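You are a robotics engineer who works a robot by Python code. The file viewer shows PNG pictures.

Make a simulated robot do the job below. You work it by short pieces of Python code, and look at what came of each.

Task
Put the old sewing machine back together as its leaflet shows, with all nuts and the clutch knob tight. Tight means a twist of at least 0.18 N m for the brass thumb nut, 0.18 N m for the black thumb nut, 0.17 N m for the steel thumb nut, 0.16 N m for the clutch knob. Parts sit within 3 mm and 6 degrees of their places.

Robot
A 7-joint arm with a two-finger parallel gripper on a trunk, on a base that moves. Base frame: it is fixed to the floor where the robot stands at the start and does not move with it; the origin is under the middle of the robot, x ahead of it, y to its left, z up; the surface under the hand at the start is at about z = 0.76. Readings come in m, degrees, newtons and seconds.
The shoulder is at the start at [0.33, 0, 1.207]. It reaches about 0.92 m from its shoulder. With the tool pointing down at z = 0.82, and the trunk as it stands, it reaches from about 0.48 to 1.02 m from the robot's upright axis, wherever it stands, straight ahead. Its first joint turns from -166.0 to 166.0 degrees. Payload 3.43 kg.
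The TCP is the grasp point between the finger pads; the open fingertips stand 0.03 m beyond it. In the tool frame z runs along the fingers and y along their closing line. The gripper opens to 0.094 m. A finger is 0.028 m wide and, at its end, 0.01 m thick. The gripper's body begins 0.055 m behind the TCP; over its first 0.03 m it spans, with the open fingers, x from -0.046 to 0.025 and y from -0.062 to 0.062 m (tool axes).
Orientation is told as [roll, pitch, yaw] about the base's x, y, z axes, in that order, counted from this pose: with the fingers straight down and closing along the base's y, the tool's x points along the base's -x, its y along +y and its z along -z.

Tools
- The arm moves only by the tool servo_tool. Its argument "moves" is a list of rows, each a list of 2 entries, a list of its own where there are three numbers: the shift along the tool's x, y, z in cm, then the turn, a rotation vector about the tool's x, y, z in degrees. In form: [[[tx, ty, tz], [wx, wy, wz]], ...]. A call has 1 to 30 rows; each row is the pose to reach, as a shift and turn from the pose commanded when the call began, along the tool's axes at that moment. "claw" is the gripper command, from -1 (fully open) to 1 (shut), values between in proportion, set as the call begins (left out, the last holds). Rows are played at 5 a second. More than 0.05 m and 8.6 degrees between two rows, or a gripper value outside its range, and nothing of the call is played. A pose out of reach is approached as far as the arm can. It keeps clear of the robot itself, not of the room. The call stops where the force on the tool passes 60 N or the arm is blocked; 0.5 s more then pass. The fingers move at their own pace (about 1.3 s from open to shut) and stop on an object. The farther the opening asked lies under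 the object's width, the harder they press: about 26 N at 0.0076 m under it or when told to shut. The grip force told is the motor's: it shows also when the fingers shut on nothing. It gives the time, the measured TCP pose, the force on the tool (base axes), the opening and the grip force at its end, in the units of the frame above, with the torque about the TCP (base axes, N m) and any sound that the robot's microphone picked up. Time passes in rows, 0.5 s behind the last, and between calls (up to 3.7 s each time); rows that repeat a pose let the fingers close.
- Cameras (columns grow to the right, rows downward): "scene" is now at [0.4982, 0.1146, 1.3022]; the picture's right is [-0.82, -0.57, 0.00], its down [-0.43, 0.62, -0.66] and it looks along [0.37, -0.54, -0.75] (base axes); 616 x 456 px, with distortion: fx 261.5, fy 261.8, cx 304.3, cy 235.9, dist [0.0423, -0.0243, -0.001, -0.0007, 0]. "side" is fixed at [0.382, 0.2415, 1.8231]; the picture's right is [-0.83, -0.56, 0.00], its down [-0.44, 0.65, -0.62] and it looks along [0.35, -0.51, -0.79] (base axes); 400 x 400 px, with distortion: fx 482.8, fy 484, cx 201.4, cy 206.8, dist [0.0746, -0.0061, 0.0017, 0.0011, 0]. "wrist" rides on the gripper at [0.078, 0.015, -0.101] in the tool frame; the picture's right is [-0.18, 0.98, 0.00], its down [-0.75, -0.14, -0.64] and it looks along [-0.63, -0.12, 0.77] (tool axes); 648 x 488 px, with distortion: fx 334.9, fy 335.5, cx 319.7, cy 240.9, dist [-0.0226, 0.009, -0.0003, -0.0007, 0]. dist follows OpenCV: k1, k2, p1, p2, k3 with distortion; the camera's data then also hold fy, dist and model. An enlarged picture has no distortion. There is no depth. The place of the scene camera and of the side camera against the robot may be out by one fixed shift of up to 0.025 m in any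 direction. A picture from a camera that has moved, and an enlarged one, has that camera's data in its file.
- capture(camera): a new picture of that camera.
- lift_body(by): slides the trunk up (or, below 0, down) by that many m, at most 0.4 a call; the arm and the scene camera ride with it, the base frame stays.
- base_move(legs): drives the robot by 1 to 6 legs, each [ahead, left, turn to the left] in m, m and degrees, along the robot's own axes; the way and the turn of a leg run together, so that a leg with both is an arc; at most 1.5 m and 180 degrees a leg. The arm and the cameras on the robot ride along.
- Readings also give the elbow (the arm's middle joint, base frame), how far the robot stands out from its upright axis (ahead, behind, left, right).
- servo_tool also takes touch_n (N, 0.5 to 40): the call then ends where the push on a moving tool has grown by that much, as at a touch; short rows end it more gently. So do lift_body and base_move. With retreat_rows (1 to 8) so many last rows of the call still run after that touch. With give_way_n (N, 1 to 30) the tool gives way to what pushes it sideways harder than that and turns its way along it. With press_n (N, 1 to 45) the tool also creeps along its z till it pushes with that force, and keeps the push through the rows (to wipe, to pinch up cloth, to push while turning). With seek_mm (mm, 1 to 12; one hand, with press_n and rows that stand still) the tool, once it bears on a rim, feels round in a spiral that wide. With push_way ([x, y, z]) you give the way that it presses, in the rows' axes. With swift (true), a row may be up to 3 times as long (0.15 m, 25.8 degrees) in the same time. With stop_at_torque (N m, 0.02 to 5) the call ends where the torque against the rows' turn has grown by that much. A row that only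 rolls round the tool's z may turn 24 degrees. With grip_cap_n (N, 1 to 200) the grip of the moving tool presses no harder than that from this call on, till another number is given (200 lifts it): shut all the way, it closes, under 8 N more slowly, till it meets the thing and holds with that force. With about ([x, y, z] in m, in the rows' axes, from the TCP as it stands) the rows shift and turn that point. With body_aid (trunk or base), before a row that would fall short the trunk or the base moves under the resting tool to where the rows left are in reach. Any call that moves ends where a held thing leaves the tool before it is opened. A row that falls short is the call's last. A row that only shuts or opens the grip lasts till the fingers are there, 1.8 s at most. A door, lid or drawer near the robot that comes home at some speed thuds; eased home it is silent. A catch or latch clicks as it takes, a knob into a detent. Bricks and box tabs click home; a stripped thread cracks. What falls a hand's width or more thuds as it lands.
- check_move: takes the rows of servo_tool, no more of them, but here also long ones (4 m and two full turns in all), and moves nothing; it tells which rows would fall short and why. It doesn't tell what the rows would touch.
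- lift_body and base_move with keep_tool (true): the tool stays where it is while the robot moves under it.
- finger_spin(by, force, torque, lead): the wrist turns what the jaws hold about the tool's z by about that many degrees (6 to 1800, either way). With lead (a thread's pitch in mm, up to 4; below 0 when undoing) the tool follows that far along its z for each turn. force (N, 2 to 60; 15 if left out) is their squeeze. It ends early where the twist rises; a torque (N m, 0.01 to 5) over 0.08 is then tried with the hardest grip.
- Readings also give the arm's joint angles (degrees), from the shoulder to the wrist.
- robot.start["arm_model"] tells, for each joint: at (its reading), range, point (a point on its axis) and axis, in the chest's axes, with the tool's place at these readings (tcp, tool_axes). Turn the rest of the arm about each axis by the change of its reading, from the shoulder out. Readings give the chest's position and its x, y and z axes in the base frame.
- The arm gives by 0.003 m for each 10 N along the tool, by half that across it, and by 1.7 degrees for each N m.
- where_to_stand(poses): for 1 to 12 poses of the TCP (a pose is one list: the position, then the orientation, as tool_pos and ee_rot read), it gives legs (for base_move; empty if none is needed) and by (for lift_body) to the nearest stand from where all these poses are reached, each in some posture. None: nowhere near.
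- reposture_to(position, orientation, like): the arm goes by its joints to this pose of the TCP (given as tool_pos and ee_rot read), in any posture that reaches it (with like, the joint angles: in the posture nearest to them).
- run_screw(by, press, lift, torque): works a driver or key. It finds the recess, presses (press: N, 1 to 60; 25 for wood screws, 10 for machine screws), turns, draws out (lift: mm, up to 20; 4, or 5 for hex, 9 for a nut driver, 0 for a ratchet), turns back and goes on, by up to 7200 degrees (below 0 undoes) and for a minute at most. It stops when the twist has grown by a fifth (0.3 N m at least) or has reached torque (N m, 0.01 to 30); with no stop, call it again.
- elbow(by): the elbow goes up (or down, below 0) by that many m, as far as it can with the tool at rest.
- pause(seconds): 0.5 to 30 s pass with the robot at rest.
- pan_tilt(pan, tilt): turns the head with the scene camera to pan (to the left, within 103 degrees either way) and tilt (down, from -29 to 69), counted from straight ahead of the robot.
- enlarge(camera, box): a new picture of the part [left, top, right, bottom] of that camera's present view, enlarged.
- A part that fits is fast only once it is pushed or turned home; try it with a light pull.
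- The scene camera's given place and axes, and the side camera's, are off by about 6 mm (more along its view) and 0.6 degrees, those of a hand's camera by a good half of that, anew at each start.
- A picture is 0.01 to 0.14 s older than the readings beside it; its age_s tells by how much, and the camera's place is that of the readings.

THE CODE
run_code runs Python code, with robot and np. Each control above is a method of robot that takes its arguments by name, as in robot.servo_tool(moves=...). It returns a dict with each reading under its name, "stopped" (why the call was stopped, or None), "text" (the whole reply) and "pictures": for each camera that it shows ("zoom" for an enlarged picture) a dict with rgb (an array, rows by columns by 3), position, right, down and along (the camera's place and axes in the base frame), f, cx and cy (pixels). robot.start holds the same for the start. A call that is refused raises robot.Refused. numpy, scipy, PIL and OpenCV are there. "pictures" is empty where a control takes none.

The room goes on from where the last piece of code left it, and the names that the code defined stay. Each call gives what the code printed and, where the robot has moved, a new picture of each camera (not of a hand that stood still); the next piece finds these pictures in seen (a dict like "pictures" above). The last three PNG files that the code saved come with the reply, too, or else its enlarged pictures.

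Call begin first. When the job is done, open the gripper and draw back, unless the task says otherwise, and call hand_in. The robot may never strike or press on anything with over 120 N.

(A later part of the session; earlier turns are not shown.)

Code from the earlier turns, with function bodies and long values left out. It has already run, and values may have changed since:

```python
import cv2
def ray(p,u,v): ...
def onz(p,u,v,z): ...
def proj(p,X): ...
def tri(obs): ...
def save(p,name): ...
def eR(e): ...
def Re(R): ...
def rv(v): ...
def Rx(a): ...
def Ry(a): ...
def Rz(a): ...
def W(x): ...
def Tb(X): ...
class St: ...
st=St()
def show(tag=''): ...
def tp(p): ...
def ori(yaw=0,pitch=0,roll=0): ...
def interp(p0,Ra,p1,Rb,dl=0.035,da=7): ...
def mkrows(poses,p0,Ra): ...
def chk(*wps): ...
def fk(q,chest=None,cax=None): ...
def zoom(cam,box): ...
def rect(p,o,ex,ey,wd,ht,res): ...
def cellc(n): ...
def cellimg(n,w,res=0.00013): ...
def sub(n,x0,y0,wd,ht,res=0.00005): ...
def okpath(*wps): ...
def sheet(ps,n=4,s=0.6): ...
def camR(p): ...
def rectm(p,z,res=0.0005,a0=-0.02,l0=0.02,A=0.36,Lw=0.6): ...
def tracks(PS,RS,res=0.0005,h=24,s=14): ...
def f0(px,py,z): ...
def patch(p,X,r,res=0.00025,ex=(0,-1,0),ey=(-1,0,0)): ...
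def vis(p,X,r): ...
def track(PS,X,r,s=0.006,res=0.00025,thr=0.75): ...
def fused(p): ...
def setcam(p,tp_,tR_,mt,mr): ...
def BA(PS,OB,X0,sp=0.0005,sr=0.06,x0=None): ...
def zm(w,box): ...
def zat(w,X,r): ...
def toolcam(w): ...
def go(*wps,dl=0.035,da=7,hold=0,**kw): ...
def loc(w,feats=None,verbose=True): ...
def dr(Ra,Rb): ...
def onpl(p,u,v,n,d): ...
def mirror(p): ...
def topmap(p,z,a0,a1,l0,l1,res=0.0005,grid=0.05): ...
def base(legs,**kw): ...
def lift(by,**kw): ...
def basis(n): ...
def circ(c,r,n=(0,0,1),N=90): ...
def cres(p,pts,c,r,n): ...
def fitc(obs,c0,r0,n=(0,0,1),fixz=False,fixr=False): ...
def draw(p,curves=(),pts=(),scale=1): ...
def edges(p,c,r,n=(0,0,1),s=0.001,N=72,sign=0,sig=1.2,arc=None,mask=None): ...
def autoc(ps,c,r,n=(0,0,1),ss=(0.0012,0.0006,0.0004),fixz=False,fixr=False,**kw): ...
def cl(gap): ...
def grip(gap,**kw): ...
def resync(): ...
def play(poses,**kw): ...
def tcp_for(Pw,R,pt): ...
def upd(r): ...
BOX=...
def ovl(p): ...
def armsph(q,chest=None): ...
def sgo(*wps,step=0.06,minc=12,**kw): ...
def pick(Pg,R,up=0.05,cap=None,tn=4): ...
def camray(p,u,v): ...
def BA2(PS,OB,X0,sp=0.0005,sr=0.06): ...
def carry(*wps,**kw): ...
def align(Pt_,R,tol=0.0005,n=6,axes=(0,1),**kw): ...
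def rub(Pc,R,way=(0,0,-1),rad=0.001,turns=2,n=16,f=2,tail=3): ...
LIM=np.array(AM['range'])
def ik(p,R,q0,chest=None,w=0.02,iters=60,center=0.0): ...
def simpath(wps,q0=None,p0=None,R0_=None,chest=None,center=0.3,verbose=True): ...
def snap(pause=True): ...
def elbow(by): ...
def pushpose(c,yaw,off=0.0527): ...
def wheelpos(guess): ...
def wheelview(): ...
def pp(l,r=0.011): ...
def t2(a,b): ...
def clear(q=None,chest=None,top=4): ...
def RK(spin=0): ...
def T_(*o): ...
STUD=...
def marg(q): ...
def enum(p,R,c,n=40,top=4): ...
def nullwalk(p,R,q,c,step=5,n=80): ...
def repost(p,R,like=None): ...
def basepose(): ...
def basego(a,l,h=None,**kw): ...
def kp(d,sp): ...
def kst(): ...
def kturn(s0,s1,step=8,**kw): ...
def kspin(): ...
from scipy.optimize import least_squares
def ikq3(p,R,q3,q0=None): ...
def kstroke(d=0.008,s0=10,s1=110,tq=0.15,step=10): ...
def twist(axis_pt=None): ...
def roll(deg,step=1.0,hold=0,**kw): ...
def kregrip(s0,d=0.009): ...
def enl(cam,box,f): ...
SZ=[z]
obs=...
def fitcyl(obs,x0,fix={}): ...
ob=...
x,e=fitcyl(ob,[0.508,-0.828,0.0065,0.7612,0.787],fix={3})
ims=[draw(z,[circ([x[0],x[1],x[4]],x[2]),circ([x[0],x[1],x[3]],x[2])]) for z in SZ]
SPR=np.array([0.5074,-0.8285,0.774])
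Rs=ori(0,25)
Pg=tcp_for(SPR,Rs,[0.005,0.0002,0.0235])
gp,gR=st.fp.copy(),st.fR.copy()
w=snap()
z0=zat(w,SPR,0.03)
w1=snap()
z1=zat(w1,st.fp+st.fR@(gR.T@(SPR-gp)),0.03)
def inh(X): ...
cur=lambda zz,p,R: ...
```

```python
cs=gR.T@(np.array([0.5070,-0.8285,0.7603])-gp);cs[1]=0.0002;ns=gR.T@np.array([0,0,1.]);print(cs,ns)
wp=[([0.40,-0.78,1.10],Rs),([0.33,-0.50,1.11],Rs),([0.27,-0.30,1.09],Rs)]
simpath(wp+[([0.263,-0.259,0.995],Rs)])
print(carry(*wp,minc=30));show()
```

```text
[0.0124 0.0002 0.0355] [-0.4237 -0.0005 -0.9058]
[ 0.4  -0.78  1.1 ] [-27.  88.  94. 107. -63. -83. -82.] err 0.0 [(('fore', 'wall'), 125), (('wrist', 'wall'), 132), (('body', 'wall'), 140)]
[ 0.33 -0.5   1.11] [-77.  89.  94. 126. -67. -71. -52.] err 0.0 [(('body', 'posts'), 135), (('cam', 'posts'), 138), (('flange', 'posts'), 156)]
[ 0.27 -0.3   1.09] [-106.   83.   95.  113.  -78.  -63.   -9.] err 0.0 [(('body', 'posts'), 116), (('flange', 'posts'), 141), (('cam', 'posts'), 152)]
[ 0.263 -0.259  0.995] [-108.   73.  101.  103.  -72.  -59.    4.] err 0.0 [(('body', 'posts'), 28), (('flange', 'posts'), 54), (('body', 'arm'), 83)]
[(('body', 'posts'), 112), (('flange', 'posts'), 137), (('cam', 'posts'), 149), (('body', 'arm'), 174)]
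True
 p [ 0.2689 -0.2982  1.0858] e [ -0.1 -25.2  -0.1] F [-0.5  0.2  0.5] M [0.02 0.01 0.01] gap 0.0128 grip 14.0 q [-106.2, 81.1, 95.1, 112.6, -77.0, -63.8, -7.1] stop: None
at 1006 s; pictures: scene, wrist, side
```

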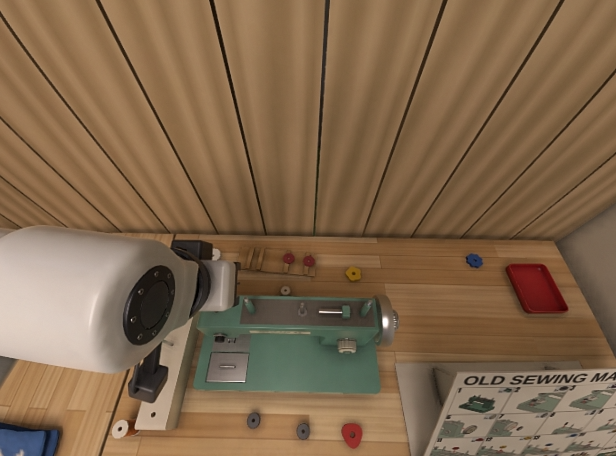

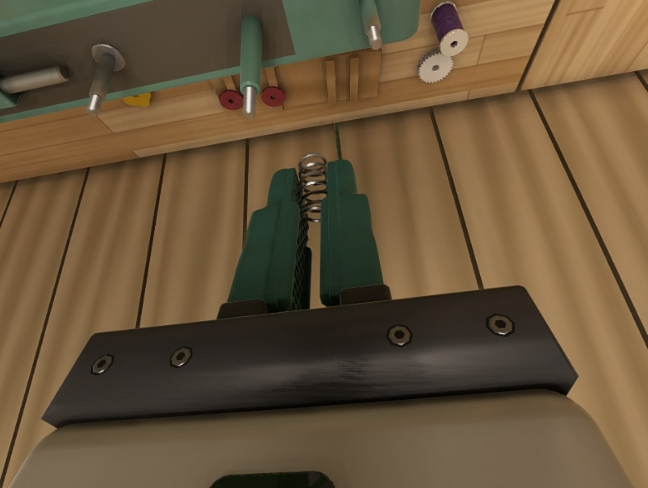

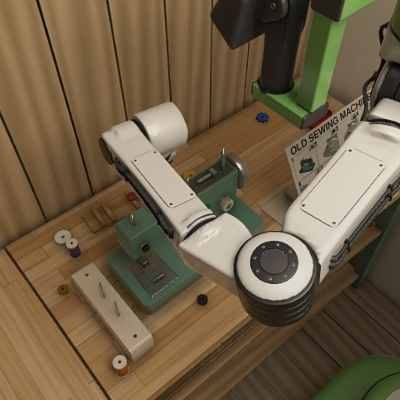

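```python
S0=np.array(STUD[0]);print(STUD)
w=snap();UZ=[zat(w,S0-[0,0,0.008],0.02)];CZ=[zat(w,[0.267,-0.425,0.985],0.03)]
for P in ([0.255,-0.222,1.06],tcp_for(S0+[0,0,0.012],Rs,cs)):
    sgo((P,Rs),minc=30);w=snap();UZ.append(zat(w,S0-[0,0,0.008],0.02))
ims=[draw(z,[circ(S0,0.003),circ([S0[0],S0[1],0.957],0.004)]) for z in UZ]
save(np.hstack(ims),'a.png')
```

```text
(array([ 0.2686, -0.2593,  0.989 ]), [0.2, 0.3, 0.3, 0.2])
[(('body', 'posts'), 90), (('flange', 'posts'), 119), (('body', 'arm'), 148), (('cam', 'posts'), 148)]
[(('body', 'posts'), 68), (('flange', 'posts'), 94), (('cam', 'posts'), 123), (('body', 'arm'), 127)]
at 1010 s; pictures: scene, wrist, side, a.png
```

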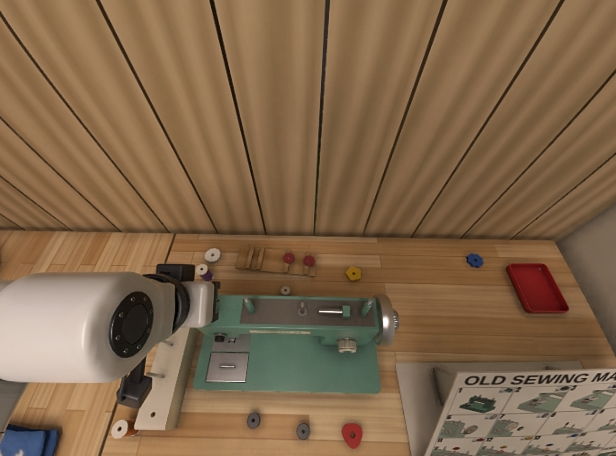

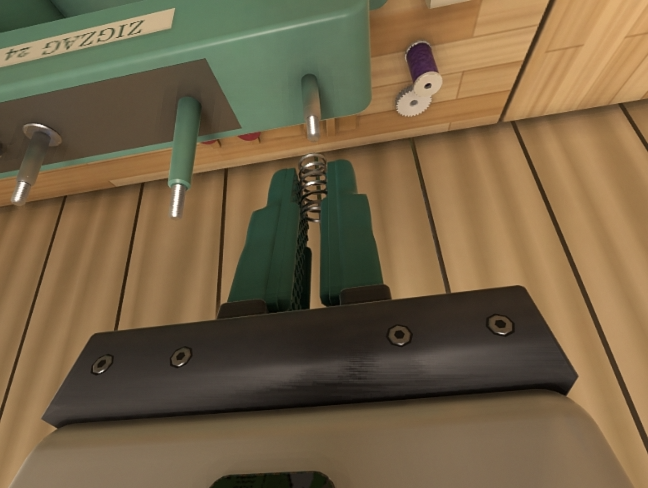

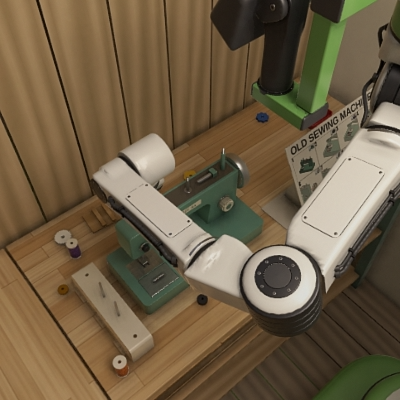

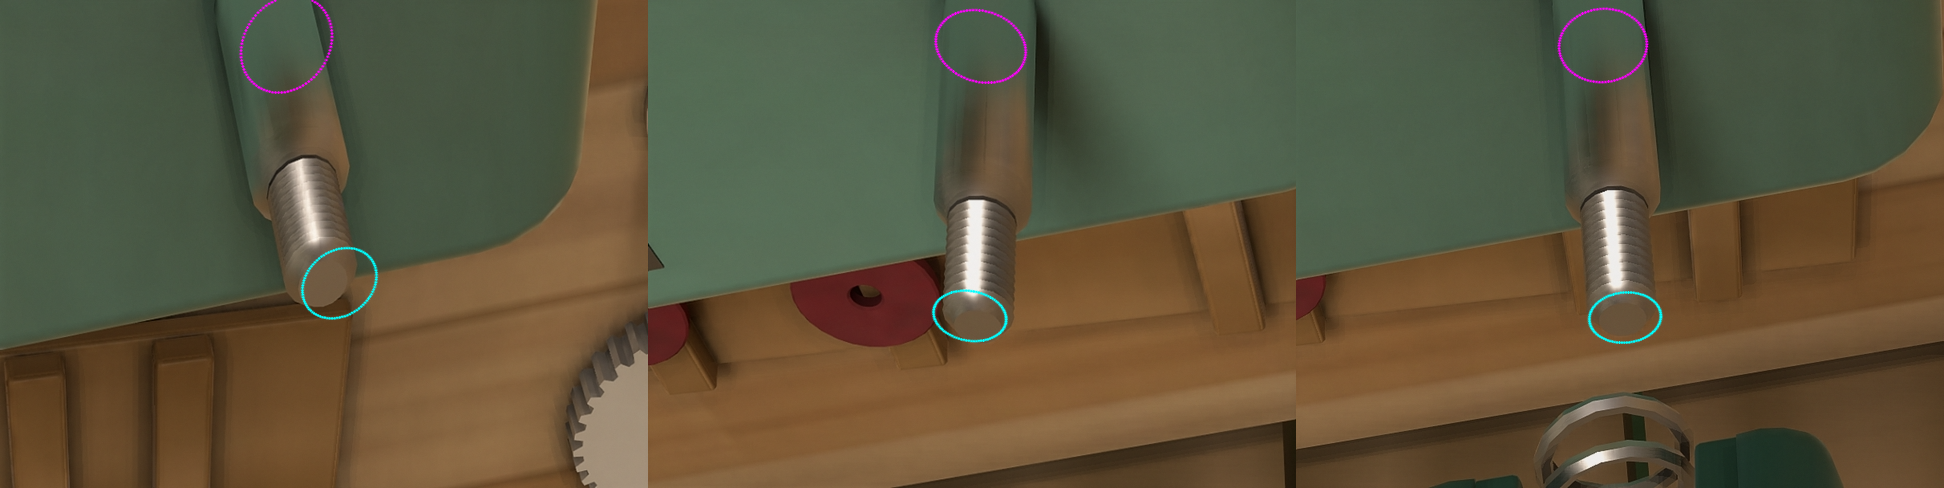

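```python
X,e=tri([(UZ[0],324,283),(UZ[1],331,322),(UZ[2],326,319)]);print(X,e)
X2,e=tri([(UZ[1],331,322),(UZ[2],326,319)]);print(X2,e)
for i,uv in enumerate([(324,283),(331,322),(326,319)]): print(onz(UZ[i],*uv,X[2]),onz(UZ[i],*uv,0.989))
z=zat(w,S0-[0,0,0.02],0.032)
save(draw(z,[circ(X,0.002)]+[circ([X[0],X[1],zz],0.0043) for zz in (0.976,0.957,0.95,0.945)]),'a.png')
```

```text
[ 0.2707 -0.2599  0.9869] [0.8, 0.7, 0.2]
[ 0.2723 -0.2601  0.9859] [0.2, 0.2]
[ 0.2698 -0.2602  0.9869] [ 0.2682 -0.2605  0.989 ]
[ 0.2715 -0.2597  0.9869] [ 0.2694 -0.2588  0.989 ]
[ 0.271  -0.2599  0.9869] [ 0.2686 -0.2595  0.989 ]
at 1010 s; pictures: a.png
```

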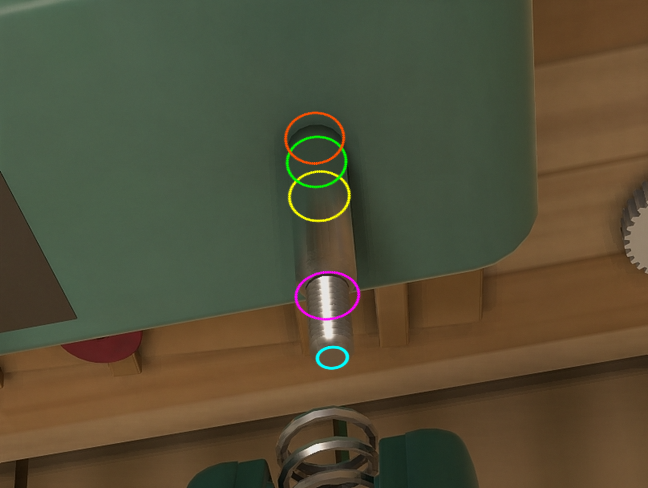

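```python
SA=np.array([0.2689,-0.2596,0.9885])
def sst(): return ((st.fp+st.fR@cs-[SA[0],SA[1],0])*1e3).round(1)
Pz=lambda z:tcp_for([SA[0],SA[1],z],Rs,cs)
align(Pz(0.993),Rs,tol=0.0006)
r=go((Pz(0.981),Rs),dl=0.002,touch_n=2.5);print(sst(),st.F.round(1))
w=snap();save(zat(w,SA-[0,0,0.005],0.028)['rgb'],'a.png')
```

```text
align 2 [ 0.4 -0.1 -0.7]
[  0.1   0.2 982. ] [-0.3  0.5 -1. ]
at 1014 s; pictures: scene, wrist, side, a.png
```

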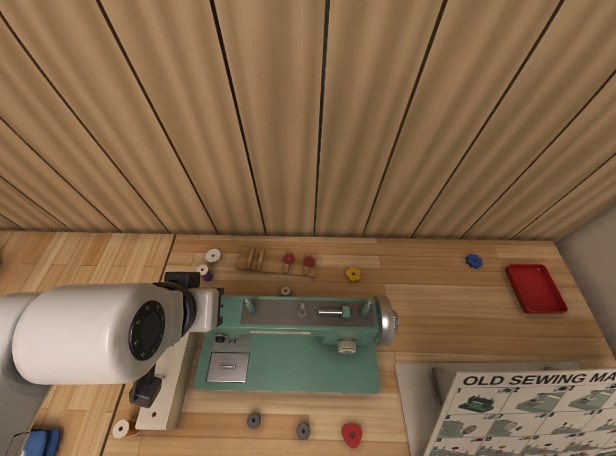

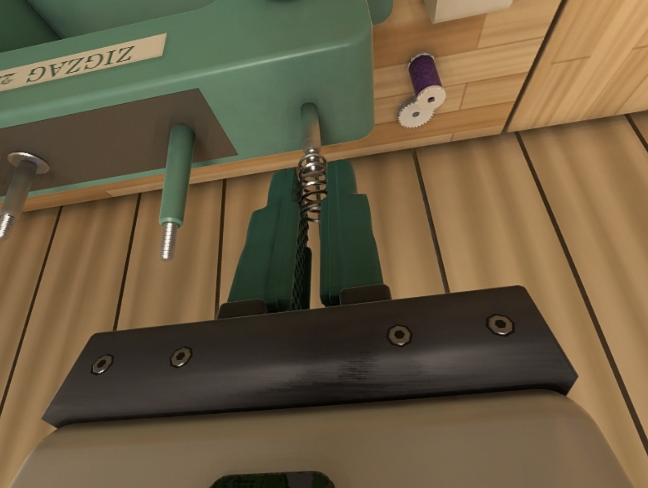

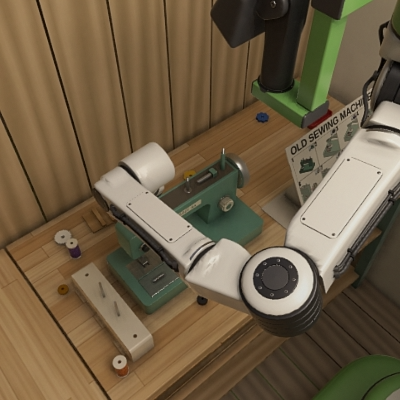

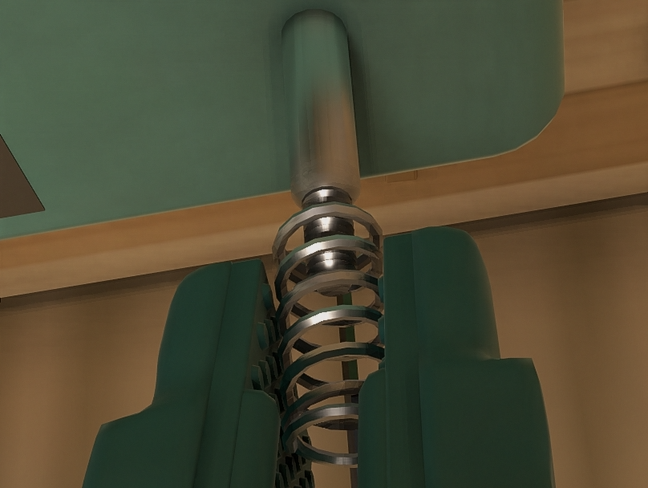

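```python
r=go((Pz(0.970),Rs),dl=0.002,touch_n=3);print(sst(),st.F.round(1))
if not r['stopped']:
    r=go((Pz(0.9485),Rs),dl=0.002,touch_n=3);print(sst(),st.F.round(1))
w=snap();save(zat(w,SA-[0,0,0.02],0.028)['rgb'],'a.png');print(clear())
```

```text
[  0.    0.3 969.9] [ 0.4 -0.4 -0.5]
STOPPED stopped in row 11: the force on the tool changed by as much 
[ -0.7   0.5 951. ] [-0.4 -0.7  1.6]
[(('body', 'posts'), 23), (('flange', 'posts'), 49), (('body', 'arm'), 77), (('cam', 'posts'), 101)]
at 1019 s; pictures: scene, wrist, side, a.png
```

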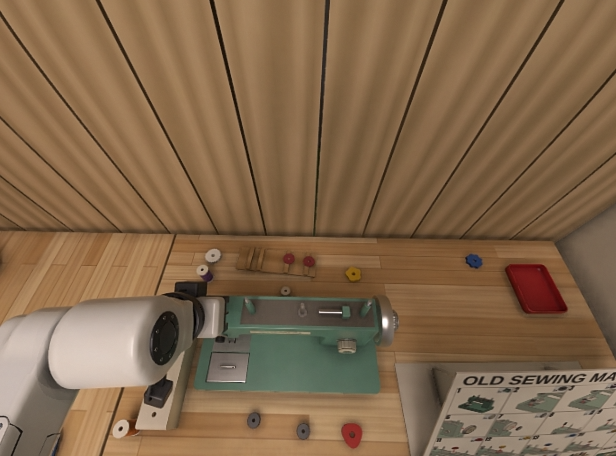

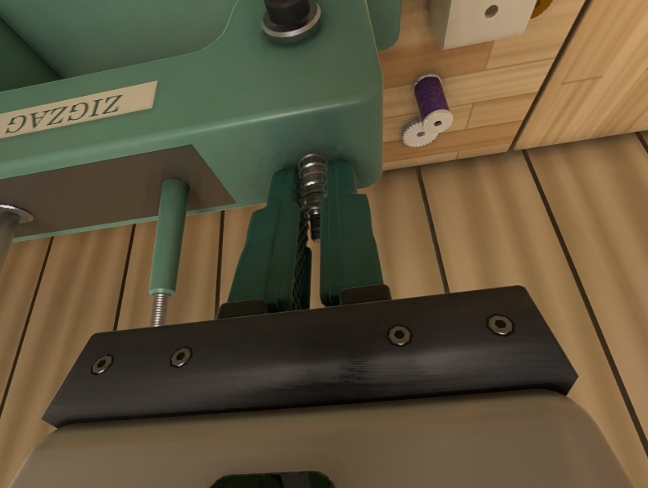

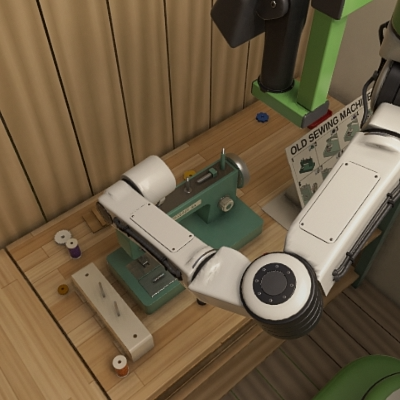

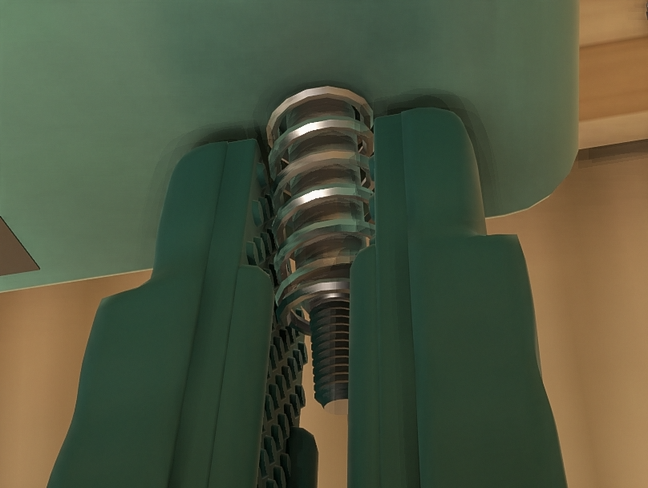

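```python
grip(0.03,grip_cap_n=200);go((st.cp+[0,0,0.02],None),dl=0.008);go((st.cp+[0,0,0.07],None));show()
w=snap();save(zat(w,SA-[0,0,0.02],0.035)['rgb'],'a.png')
BOX['arm']=([0.236,-0.548,0.81],[0.303,-0.225,0.952])
wp=[([0.33,-0.30,1.10],ori(-60,0)),([0.36,-0.35,1.10],ori(-120,0)),([0.38,-0.369,1.08],ori(-175,0)),([0.385,-0.369,0.90],ori(-175,0)),([0.373,-0.369,0.793],ori(-175,0))]
simpath(wp)
```

```text
p [ 0.2629 -0.2597  1.078 ] e [ -0.1 -25.1   0. ] F [-0.3 -0.6  0.3] M [-0.05 -0.01  0.01] gap 0.0305 grip 0.1 q [-108.1, 80.1, 95.9, 107.1, -79.1, -62.3, 0.7] stop: None 
[ 0.33 -0.3   1.1 ] [-83.  89.  96.  91. -89. -84.  52.] err 0.0 [(('body', 'posts'), 134), (('flange', 'posts'), 165), (('body', 'wall'), 166)]
[ 0.36 -0.35  1.1 ] [-76.  89.  96.  91. -89. -84. 105.] err 0.0 [(('cam', 'wall'), 113), (('fore', 'wall'), 130), (('wrist', 'wall'), 131)]
[ 0.38  -0.369  1.08 ] [-72.  87.  98.  88. -88. -82. 159.] err 0.0 [(('cam', 'wall'), 60), (('fore', 'wall'), 108), (('wrist', 'wall'), 109)]
[ 0.385 -0.369  0.9  ] [-68.  73. 108.  74. -77. -69. 164.] err 0.0 [(('body', 'arm'), 36), (('cam', 'wall'), 55), (('body', 'posts'), 61)]
[ 0.373 -0.369  0.793] [-64.  63. 111.  61. -74. -60. 170.] err 0.1 [(('fore', 'posts'), -10), (('body', 'arm'), 20), (('flange', 'arm'), 25)]
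at 1022 s; pictures: scene, wrist, side, a.png
```

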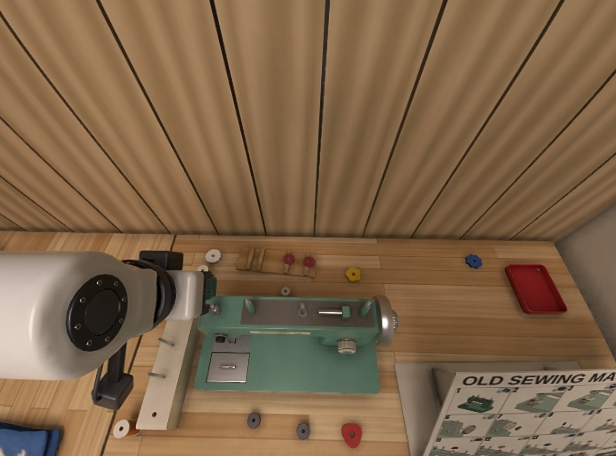

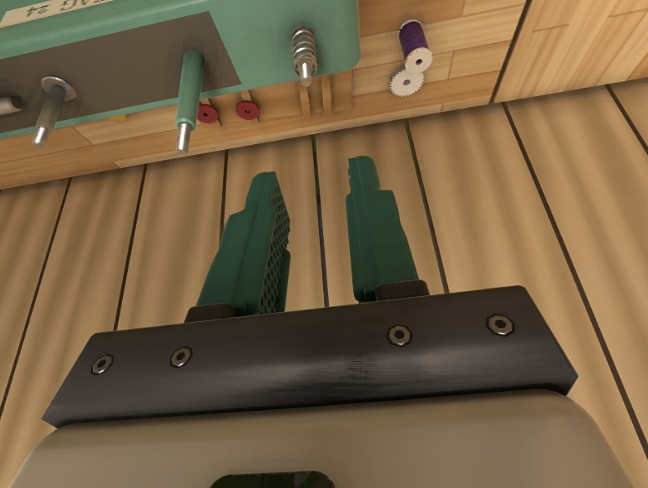

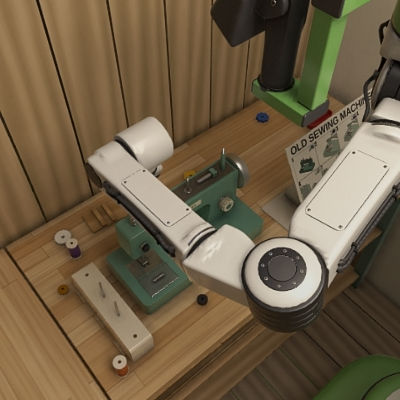

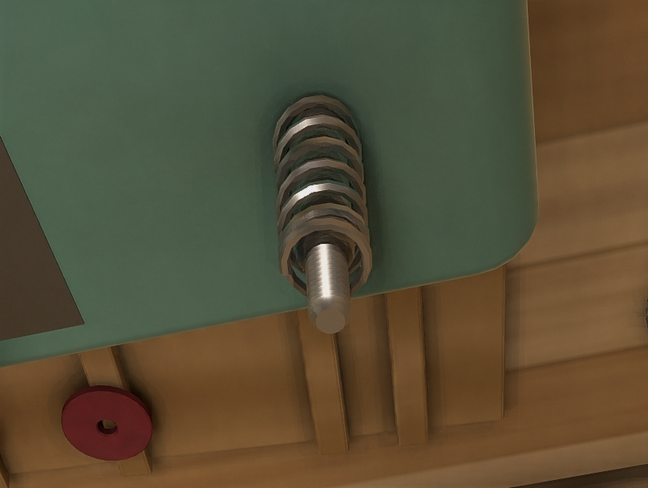

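```python
def ikq3(p,R,q3,q0=None,chest=None):
    q0=st.q.copy() if q0 is None else np.array(q0,float)
    def res(x):
        q=np.r_[x[:2],q3,x[2:]];t,Rr,P,A=fk(q,chest);return np.r_[(t-p)*100,dr(Rr,R)*10]
    s=least_squares(res,np.r_[q0[:2],q0[3:]]);x=s.x;return np.r_[x[:2],q3,x[2:]],s.cost
print(LIM.tolist())
for ch in ([-0.071,-0.594,1.395],[-0.06,-0.50,1.395],[-0.06,-0.42,1.395]):
  ch=np.array(ch)
  for q3 in (110,125,140,155):
    q,c=ikq3(np.array([0.373,-0.369,0.793]),ori(-175,0),q3,[-64,63,111,61,-74,-60,170],ch)
    print(ch,q.round(0),round(c,3),fk(q,ch)[2][3].round(3),clear(q,ch,top=4))
```

```text
[[-164.0, 164.0], [-66.0, 124.0], [-147.0, 147.0], [2.0, 147.0], [-164.0, 164.0], [-115.0, 115.0], [-172.0, 172.0]]
[-0.071 -0.594  1.395] [-61.  58. 110.  52. -74. -56. 175.] 0.0 [ 0.105 -0.338  1.189] [(('fore', 'posts'), -9), (('body', 'arm'), 20), (('flange', 'arm'), 25), (('fore', 'arm'), 32)]
[-0.071 -0.594  1.395] [-57.  65. 125.  51. -90. -48. 173.] 0.0 [ 0.13  -0.335  1.219] [(('fore', 'posts'), 5), (('body', 'arm'), 20), (('flange', 'arm'), 25), (('wrist', 'arm'), 36)]
[-0.071 -0.594  1.395] [ -52.   71.  140.   52. -107.  -39.  175.] 0.0 [ 0.156 -0.339  1.245] [(('fore', 'posts'), 18), (('body', 'arm'), 20), (('flange', 'arm'), 25), (('wrist', 'arm'), 36)]
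[-0.071 -0.594  1.395] [ -46.   75.  155.   54. -128.  -31.  180.] 0.0 [ 0.181 -0.351  1.268] [(('body', 'arm'), 20), (('fore', 'posts'), 20), (('flange', 'arm'), 25), (('wrist', 'arm'), 31)]
[-0.06  -0.5    1.395] [-60.  56. 110.  65. -64. -60. 158.] 0.0 [ 0.118 -0.257  1.176] [(('fore', 'posts'), 0), (('body', 'arm'), 20), (('flange', 'arm'), 25), (('wrist', 'arm'), 33)]
[-0.06  -0.5    1.395] [-54.  65. 125.  64. -79. -49. 153.] 0.0 [ 0.156 -0.253  1.219] [(('body', 'arm'), 20), (('flange', 'arm'), 25), (('fore', 'posts'), 29), (('wrist', 'arm'), 32)]
[-0.06  -0.5    1.395] [-46.  72. 140.  63. -95. -38. 153.] 0.0 [ 0.194 -0.266  1.255] [(('body', 'arm'), 20), (('flange', 'arm'), 25), (('wrist', 'arm'), 32), (('body', 'bed'), 37)]
[-0.06  -0.5    1.395] [ -38.   78.  155.   64. -115.  -27.  157.] 0.0 [ 0.226 -0.289  1.284] [(('body', 'arm'), 20), (('flange', 'arm'), 25), (('wrist', 'arm'), 32), (('body', 'bed'), 37)]
[-0.06  -0.42   1.395] [-53.  54. 110.  69. -60. -62. 146.] 0.0 [ 0.143 -0.204  1.169] [(('fore', 'posts'), 16), (('body', 'arm'), 20), (('flange', 'arm'), 25), (('wrist', 'arm'), 30)]
[-0.06  -0.42   1.395] [-46.  65. 125.  67. -75. -50. 140.] 0.0 [ 0.187 -0.206  1.217] [(('body', 'arm'), 20), (('flange', 'arm'), 25), (('wrist', 'arm'), 29), (('body', 'bed'), 37)]
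[-0.06  -0.42   1.395] [-38.  73. 140.  67. -91. -38. 138.] 0.0 [ 0.227 -0.226  1.257] [(('body', 'arm'), 20), (('flange', 'arm'), 25), (('wrist', 'arm'), 29), (('body', 'bed'), 37)]
[-0.06  -0.42   1.395] [ -29.   78.  155.   68. -110.  -26.  142.] 0.0 [ 0.258 -0.259  1.288] [(('body', 'arm'), 20), (('flange', 'arm'), 25), (('wrist', 'arm'), 30), (('body', 'bed'), 37)]
at 1022 s; pictures: none, as the robot has not moved
```

```python
sgo(([0.30,-0.34,1.11],ori(-30,0)),minc=30)
lift(0.047);basego(-0.39,-0.44,0);show();print(clear())
wp=[([0.33,-0.30,1.12],ori(-80,0)),([0.36,-0.35,1.11],ori(-130,0)),([0.39,-0.369,1.08],ori(-180,0))]
simpath(wp)
```

```text
[(('body', 'posts'), 141), (('flange', 'posts'), 168), (('cam', 'posts'), 177), (('fore', 'wall'), 189)]
chest [-0.0721 -0.5919  1.4008] None
chest [-0.0609 -0.4377  1.399 ] [0.1753, -0.2174, -14.7] None
axis (array([-0.3905, -0.4403]), 0.40000000000000036)
 p [ 0.3115 -0.1869  1.1563] e [  0.2   0.3 -30.3] F [ 0.9 -0.6 -0.5] M [-0.01  0.01  0.02] gap 0.0305 grip 0.1 q [-85.7, 82.2, 88.8, 101.8, -82.4, -93.0, 14.7] stop: None 
[(('fore', 'wall'), 177), (('wrist', 'wall'), 178), (('body', 'posts'), 190), (('body', 'wall'), 198)]
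[ 0.33 -0.3   1.12] [-74.  86.  99. 108. -84. -83.  45.] err 0.0 [(('fore', 'wall'), 135), (('wrist', 'wall'), 139), (('body', 'posts'), 153)]
[ 0.36 -0.35  1.11] [-64.  86. 100. 104. -84. -81.  90.] err 0.0 [(('fore', 'wall'), 99), (('cam', 'wall'), 102), (('wrist', 'wall'), 103)]
[ 0.39  -0.369  1.08 ] [-59.  84. 102.  97. -83. -79. 140.] err 0.0 [(('cam', 'wall'), 50), (('fore', 'wall'), 69), (('wrist', 'wall'), 74)]
at 1028 s; pictures: scene, wrist, side
```

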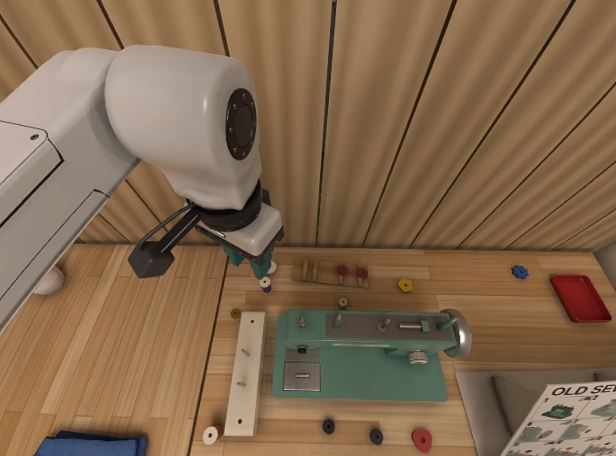

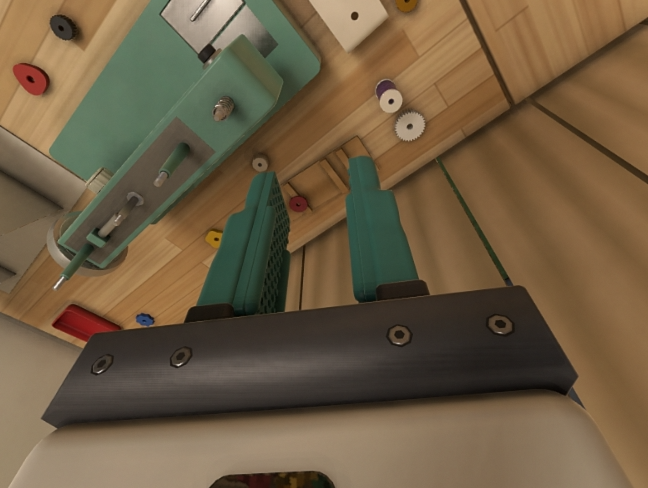

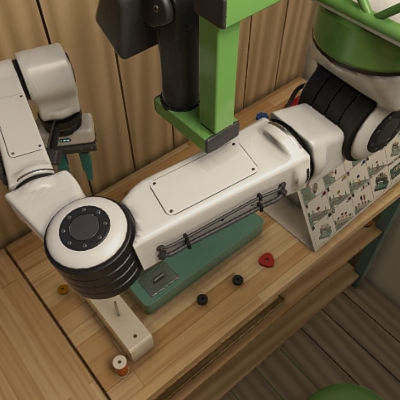

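```python
NUT0=np.array([0.373,-0.369,0.768]);CAM0=np.array([0.267,-0.425,0.985])
def vis(w,X,m=25):
    if (np.array(X)-w['position'])@w['along']<0.03: return False
    u,v=proj(w,X);return m<u<648-m and m<v<290
VW=[]
def views(targets):
    w=snap();d={'w':w}
    for k,(X,r) in targets.items():
        if vis(w,X): d[k]=zat(w,X,r)
    VW.append(d);print(list(d));return d
TG={'nut':(NUT0,0.02),'stud':(SA-[0,0,0.005],0.015),'cam':(CAM0,0.028),'pl':([0.268,-0.3242,1.012],0.015),'pr':([0.2665,-0.522,1.012],0.015)}
for P,yaw in (([0.30,-0.33,1.09],-75),([0.33,-0.38,1.08],-130),([0.375,-0.369,1.06],-180)):
    if not carry((P,ori(yaw,0)),minc=35): break
    views(TG)
save(np.vstack([np.hstack([cv2.resize(d[k]['rgb'],(486,366)) if k in d else np.zeros((366,486,3),np.uint8) for k in ('nut','stud','cam')]) for d in VW]),'a.png')
```

```text
[(('body', 'posts'), 123), (('flange', 'posts'), 151), (('cam', 'posts'), 158), (('fore', 'wall'), 158)]
['w', 'nut', 'cam', 'pl']
[(('body', 'posts'), 115), (('fore', 'wall'), 123), (('wrist', 'wall'), 128), (('cam', 'wall'), 132)]
['w', 'stud', 'cam', 'pl']
[(('cam', 'wall'), 65), (('fore', 'wall'), 83), (('wrist', 'wall'), 87), (('body', 'posts'), 114)]
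['w', 'nut', 'cam', 'pr']
at 1039 s; pictures: scene, wrist, side, a.png
```

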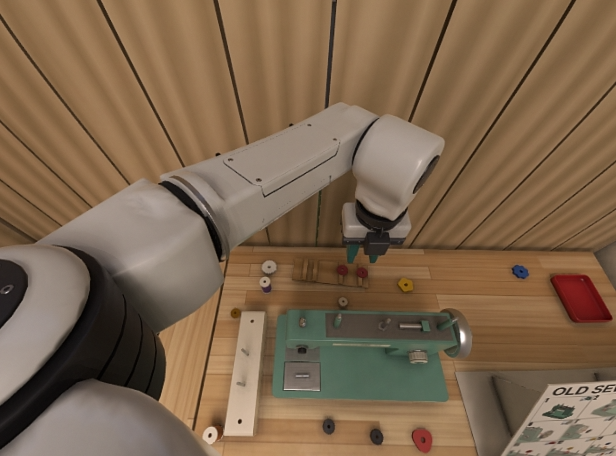

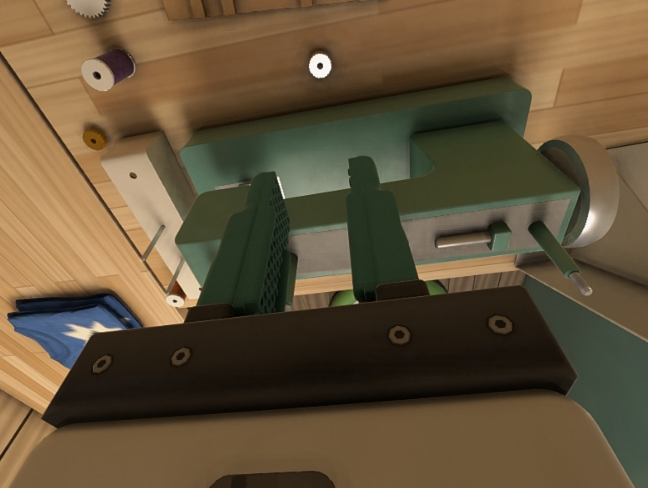

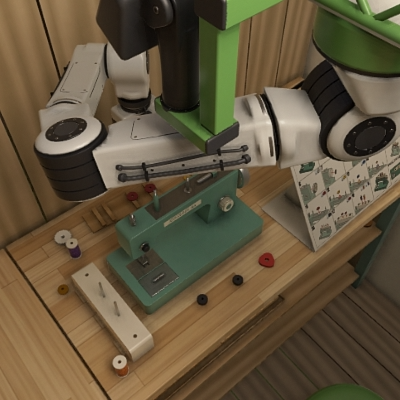

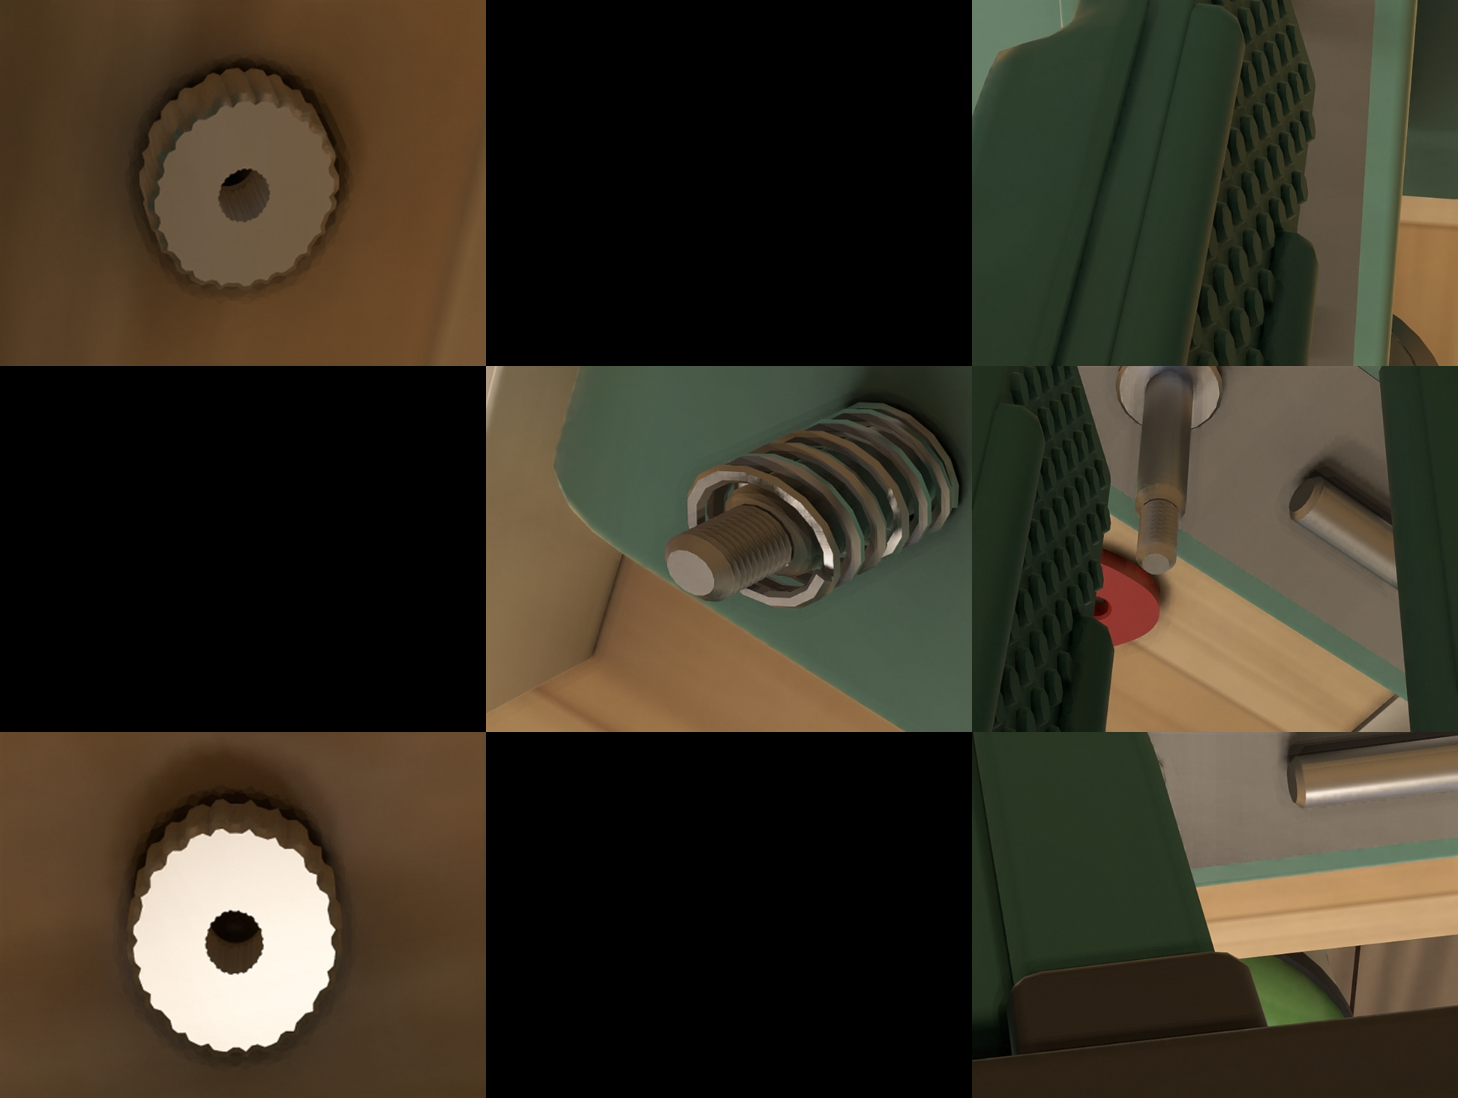

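```python
X,e=tri([(VW[0]['nut'],325.3,260),(VW[2]['nut'],312.7,280)]);print('nut',X,e);NUT=X
Xs,e=tri([(VW[1]['stud'],273.3,274.7),(UZ[0],324,283),(UZ[1],331,322),(UZ[2],326,319)]);print('stud',Xs,e)
Xs2,e=tri([(VW[1]['stud'],273.3,274.7),(UZ[2],326,319)]);print('stud',Xs2,e)
Rn=ori(-180,0)
elbow(0.06)
sgo(([NUT[0]+0.008,NUT[1],0.97],Rn),minc=25)
elbow(0.04)
sgo(([NUT[0]+0.004,NUT[1],0.87],Rn),minc=20);show()
w=snap();zn=zat(w,NUT,0.02);save(draw(zn,[circ(NUT,0.0033),circ(NUT,0.012)]),'a.png')
```

```text
nut [ 0.3721 -0.3681  0.7756] [0.0, 0.0]
stud [ 0.2685 -0.2596  0.9892] [0.3, 1.0, 1.1, 0.1]
stud [ 0.2683 -0.2595  0.9893] [0.0, 0.0]
elbow [ 0.1543 -0.1404  1.3389] [-60.1  81.7 103.   99.6 -79.3 -78.6 138.6] None [ 0.4 -0.3  0.9]
[(('body', 'posts'), 59), (('cam', 'wall'), 61), (('fore', 'wall'), 82), (('body', 'arm'), 83)]
elbow [ 0.1768 -0.1554  1.3303] [-54.7  81.  117.1  90.8 -79.4 -63.3 139.3] None [-1.   0.8 -1.1]
[(('body', 'arm'), 23), (('flange', 'arm'), 39), (('body', 'posts'), 52), (('flange', 'posts'), 57)]
 p [ 0.3764 -0.3698  0.8689] e [   0.1    0.2 -179.9] F [0.8 0.3 0.5] M [-0.03  0.02  0.  ] gap 0.0305 grip 0.1 q [-51.6, 70.9, 121.2, 78.6, -74.6, -56.9, 143.2] stop: None
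at 1044 s; pictures: scene, wrist, side, a.png
```

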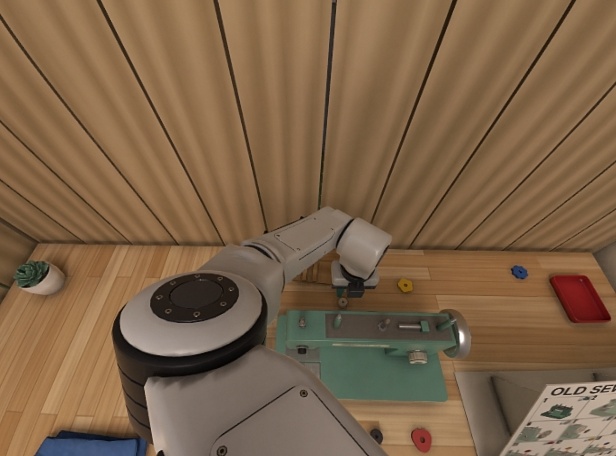

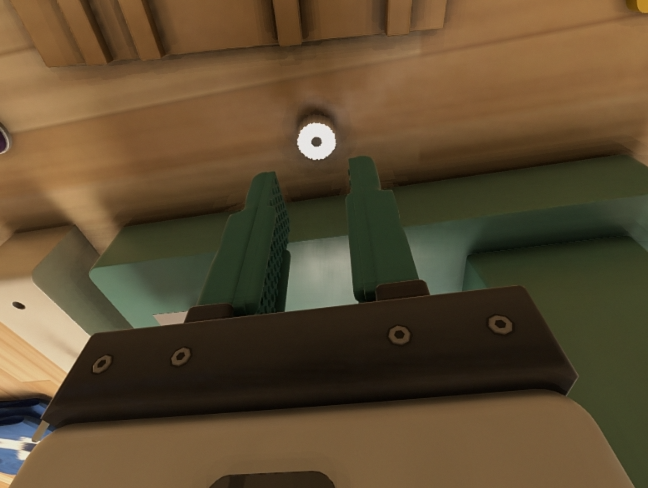

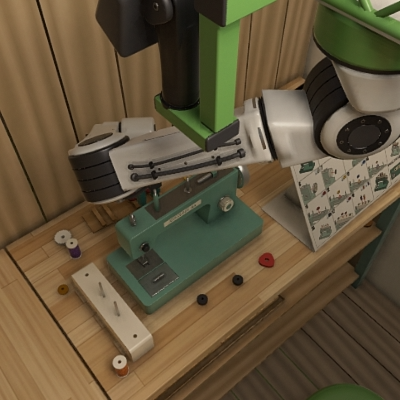

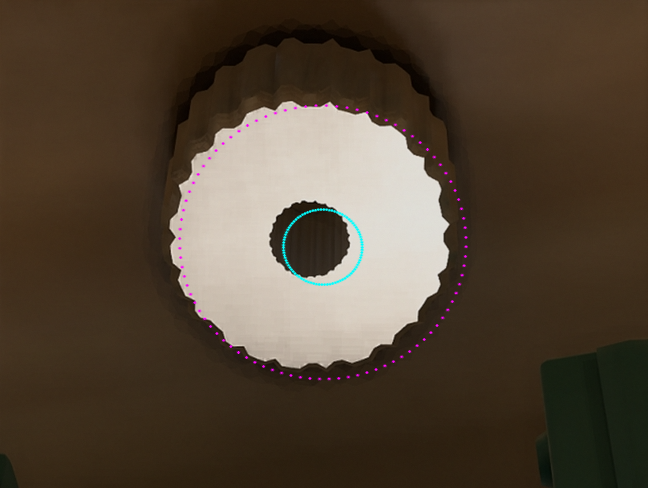

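```python
X,e=tri([(VW[0]['nut'],325.3,260),(VW[2]['nut'],312.7,280),(zn,310,239),(zn,310,239)]);print('nut',X,e)
xx,e=fitcyl([(zn,[(171,230),(449,245),(331,102),(290,101),(327,368),(205,152),(418,152),(205,325),(410,322)],1),(zn,[(290,38),(330,40),(220,70),(407,62)],0)],[X[0],X[1],0.012,0.7608,0.7745],fix={3});print(xx,e)
NUT=np.array([xx[0],xx[1],xx[4]])
grip(0.042)
sgo(([NUT[0],NUT[1],0.815],Rn),minc=15);show()
w=snap();zn2=zat(w,NUT,0.02);save(draw(zn2,[circ(NUT,0.0033),circ(NUT,xx[2]),circ([NUT[0],NUT[1],0.7608],xx[2])]),'a.png')
```

```text
nut [ 0.3724 -0.3676  0.7752] [0.6, 0.6, 0.6, 0.6]
[ 0.3731 -0.3672  0.0116  0.7608  0.7762] 0.282947221739026
[(('body', 'arm'), 21), (('flange', 'arm'), 26), (('wrist', 'posts'), 45), (('wrist', 'arm'), 45)]
 p [ 0.374  -0.3689  0.8142] e [  0.2   0.  180. ] F [ 0.  -0.4  0. ] M [0.02 0.04 0.02] gap 0.0423 grip 0.1 q [-49.5, 65.5, 122.9, 69.8, -74.1, -52.6, 147.1] stop: None
at 1047 s; pictures: scene, wrist, side, a.png
```

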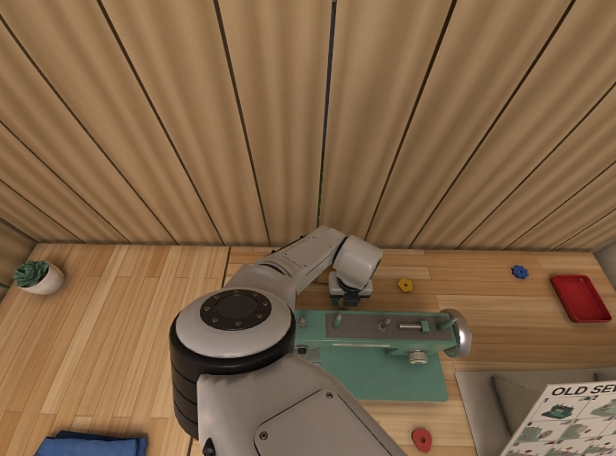

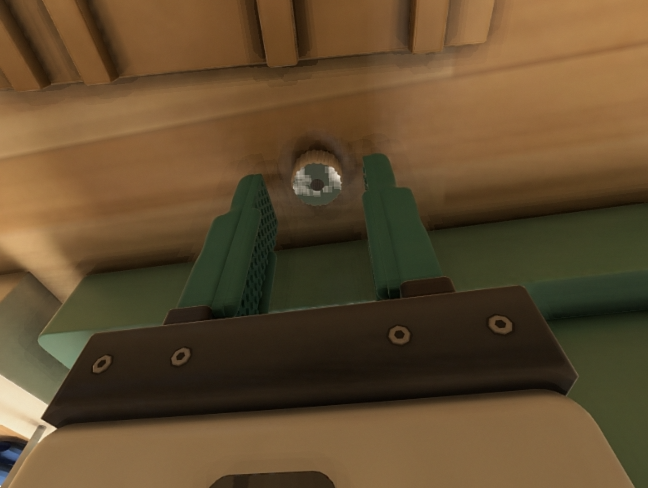

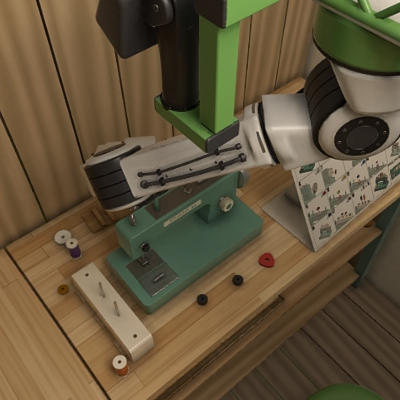

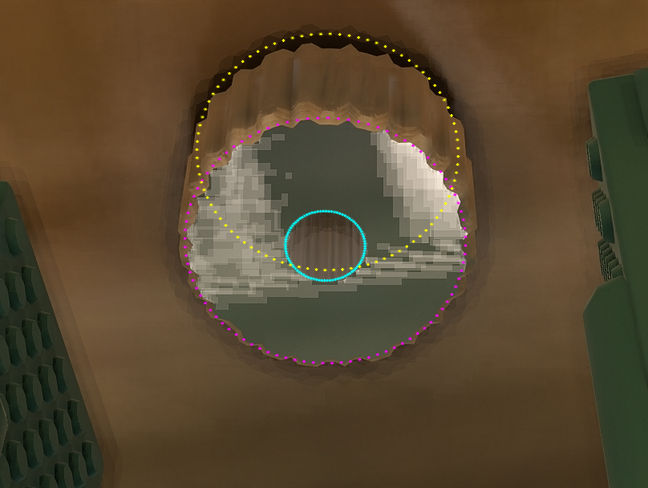

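```python
NUT=np.array([0.3728,-0.3672,0.7758])
Pg=np.array([NUT[0],NUT[1]+0.0002,0.7935])
go((Pg,Rn),dl=0.004,touch_n=4);align(Pg,Rn,tol=0.0006);print(clear())
grip(0.03);grip(None);show('grip');gp,gR=st.fp.copy(),st.fR.copy()
w=snap();z0=zat(w,NUT,0.022)
go((st.cp+[0.002,0,0.02],None),dl=0.005);go((st.cp+[0.006,0,0.05],None),dl=0.015);show('up')
w1=snap();cn=gR.T@(NUT-gp);z1=zat(w1,st.fp+st.fR@cn,0.022);print(cn)
save(np.hstack([draw(z0,[circ(NUT,0.0033),circ(NUT,0.0116)]),draw(z1,[circ(st.fp+st.fR@cn,0.0033),circ(st.fp+st.fR@cn,0.0116)])]),'a.png')
```

```text
align 5 [ 0.8 -0.4 -0.4]
[(('body', 'arm'), 20), (('flange', 'arm'), 25), (('wrist', 'arm'), 31), (('body', 'bed'), 38)]
grip p [ 0.3739 -0.368   0.7937] e [  0.2   0.1 180. ] F [-0.2 -0.7 -0.3] M [-0.01  0.03 -0.02] gap 0.0235 grip 26.3 q [-48.7, 62.9, 122.8, 65.8, -73.8, -51.1, 149.2] stop: None 
up p [ 0.3804 -0.3661  0.8638] e [  0.2   0.  180. ] F [ 0.4 -0.5  0.9] M [-0.01 -0.02  0.  ] gap 0.0235 grip 26.2 q [-51.2, 70.8, 121.5, 76.9, -75.5, -56.2, 144.6] stop: None 
[-0.0012 -0.0001  0.0175]
at 1056 s; pictures: scene, wrist, side, a.png
```

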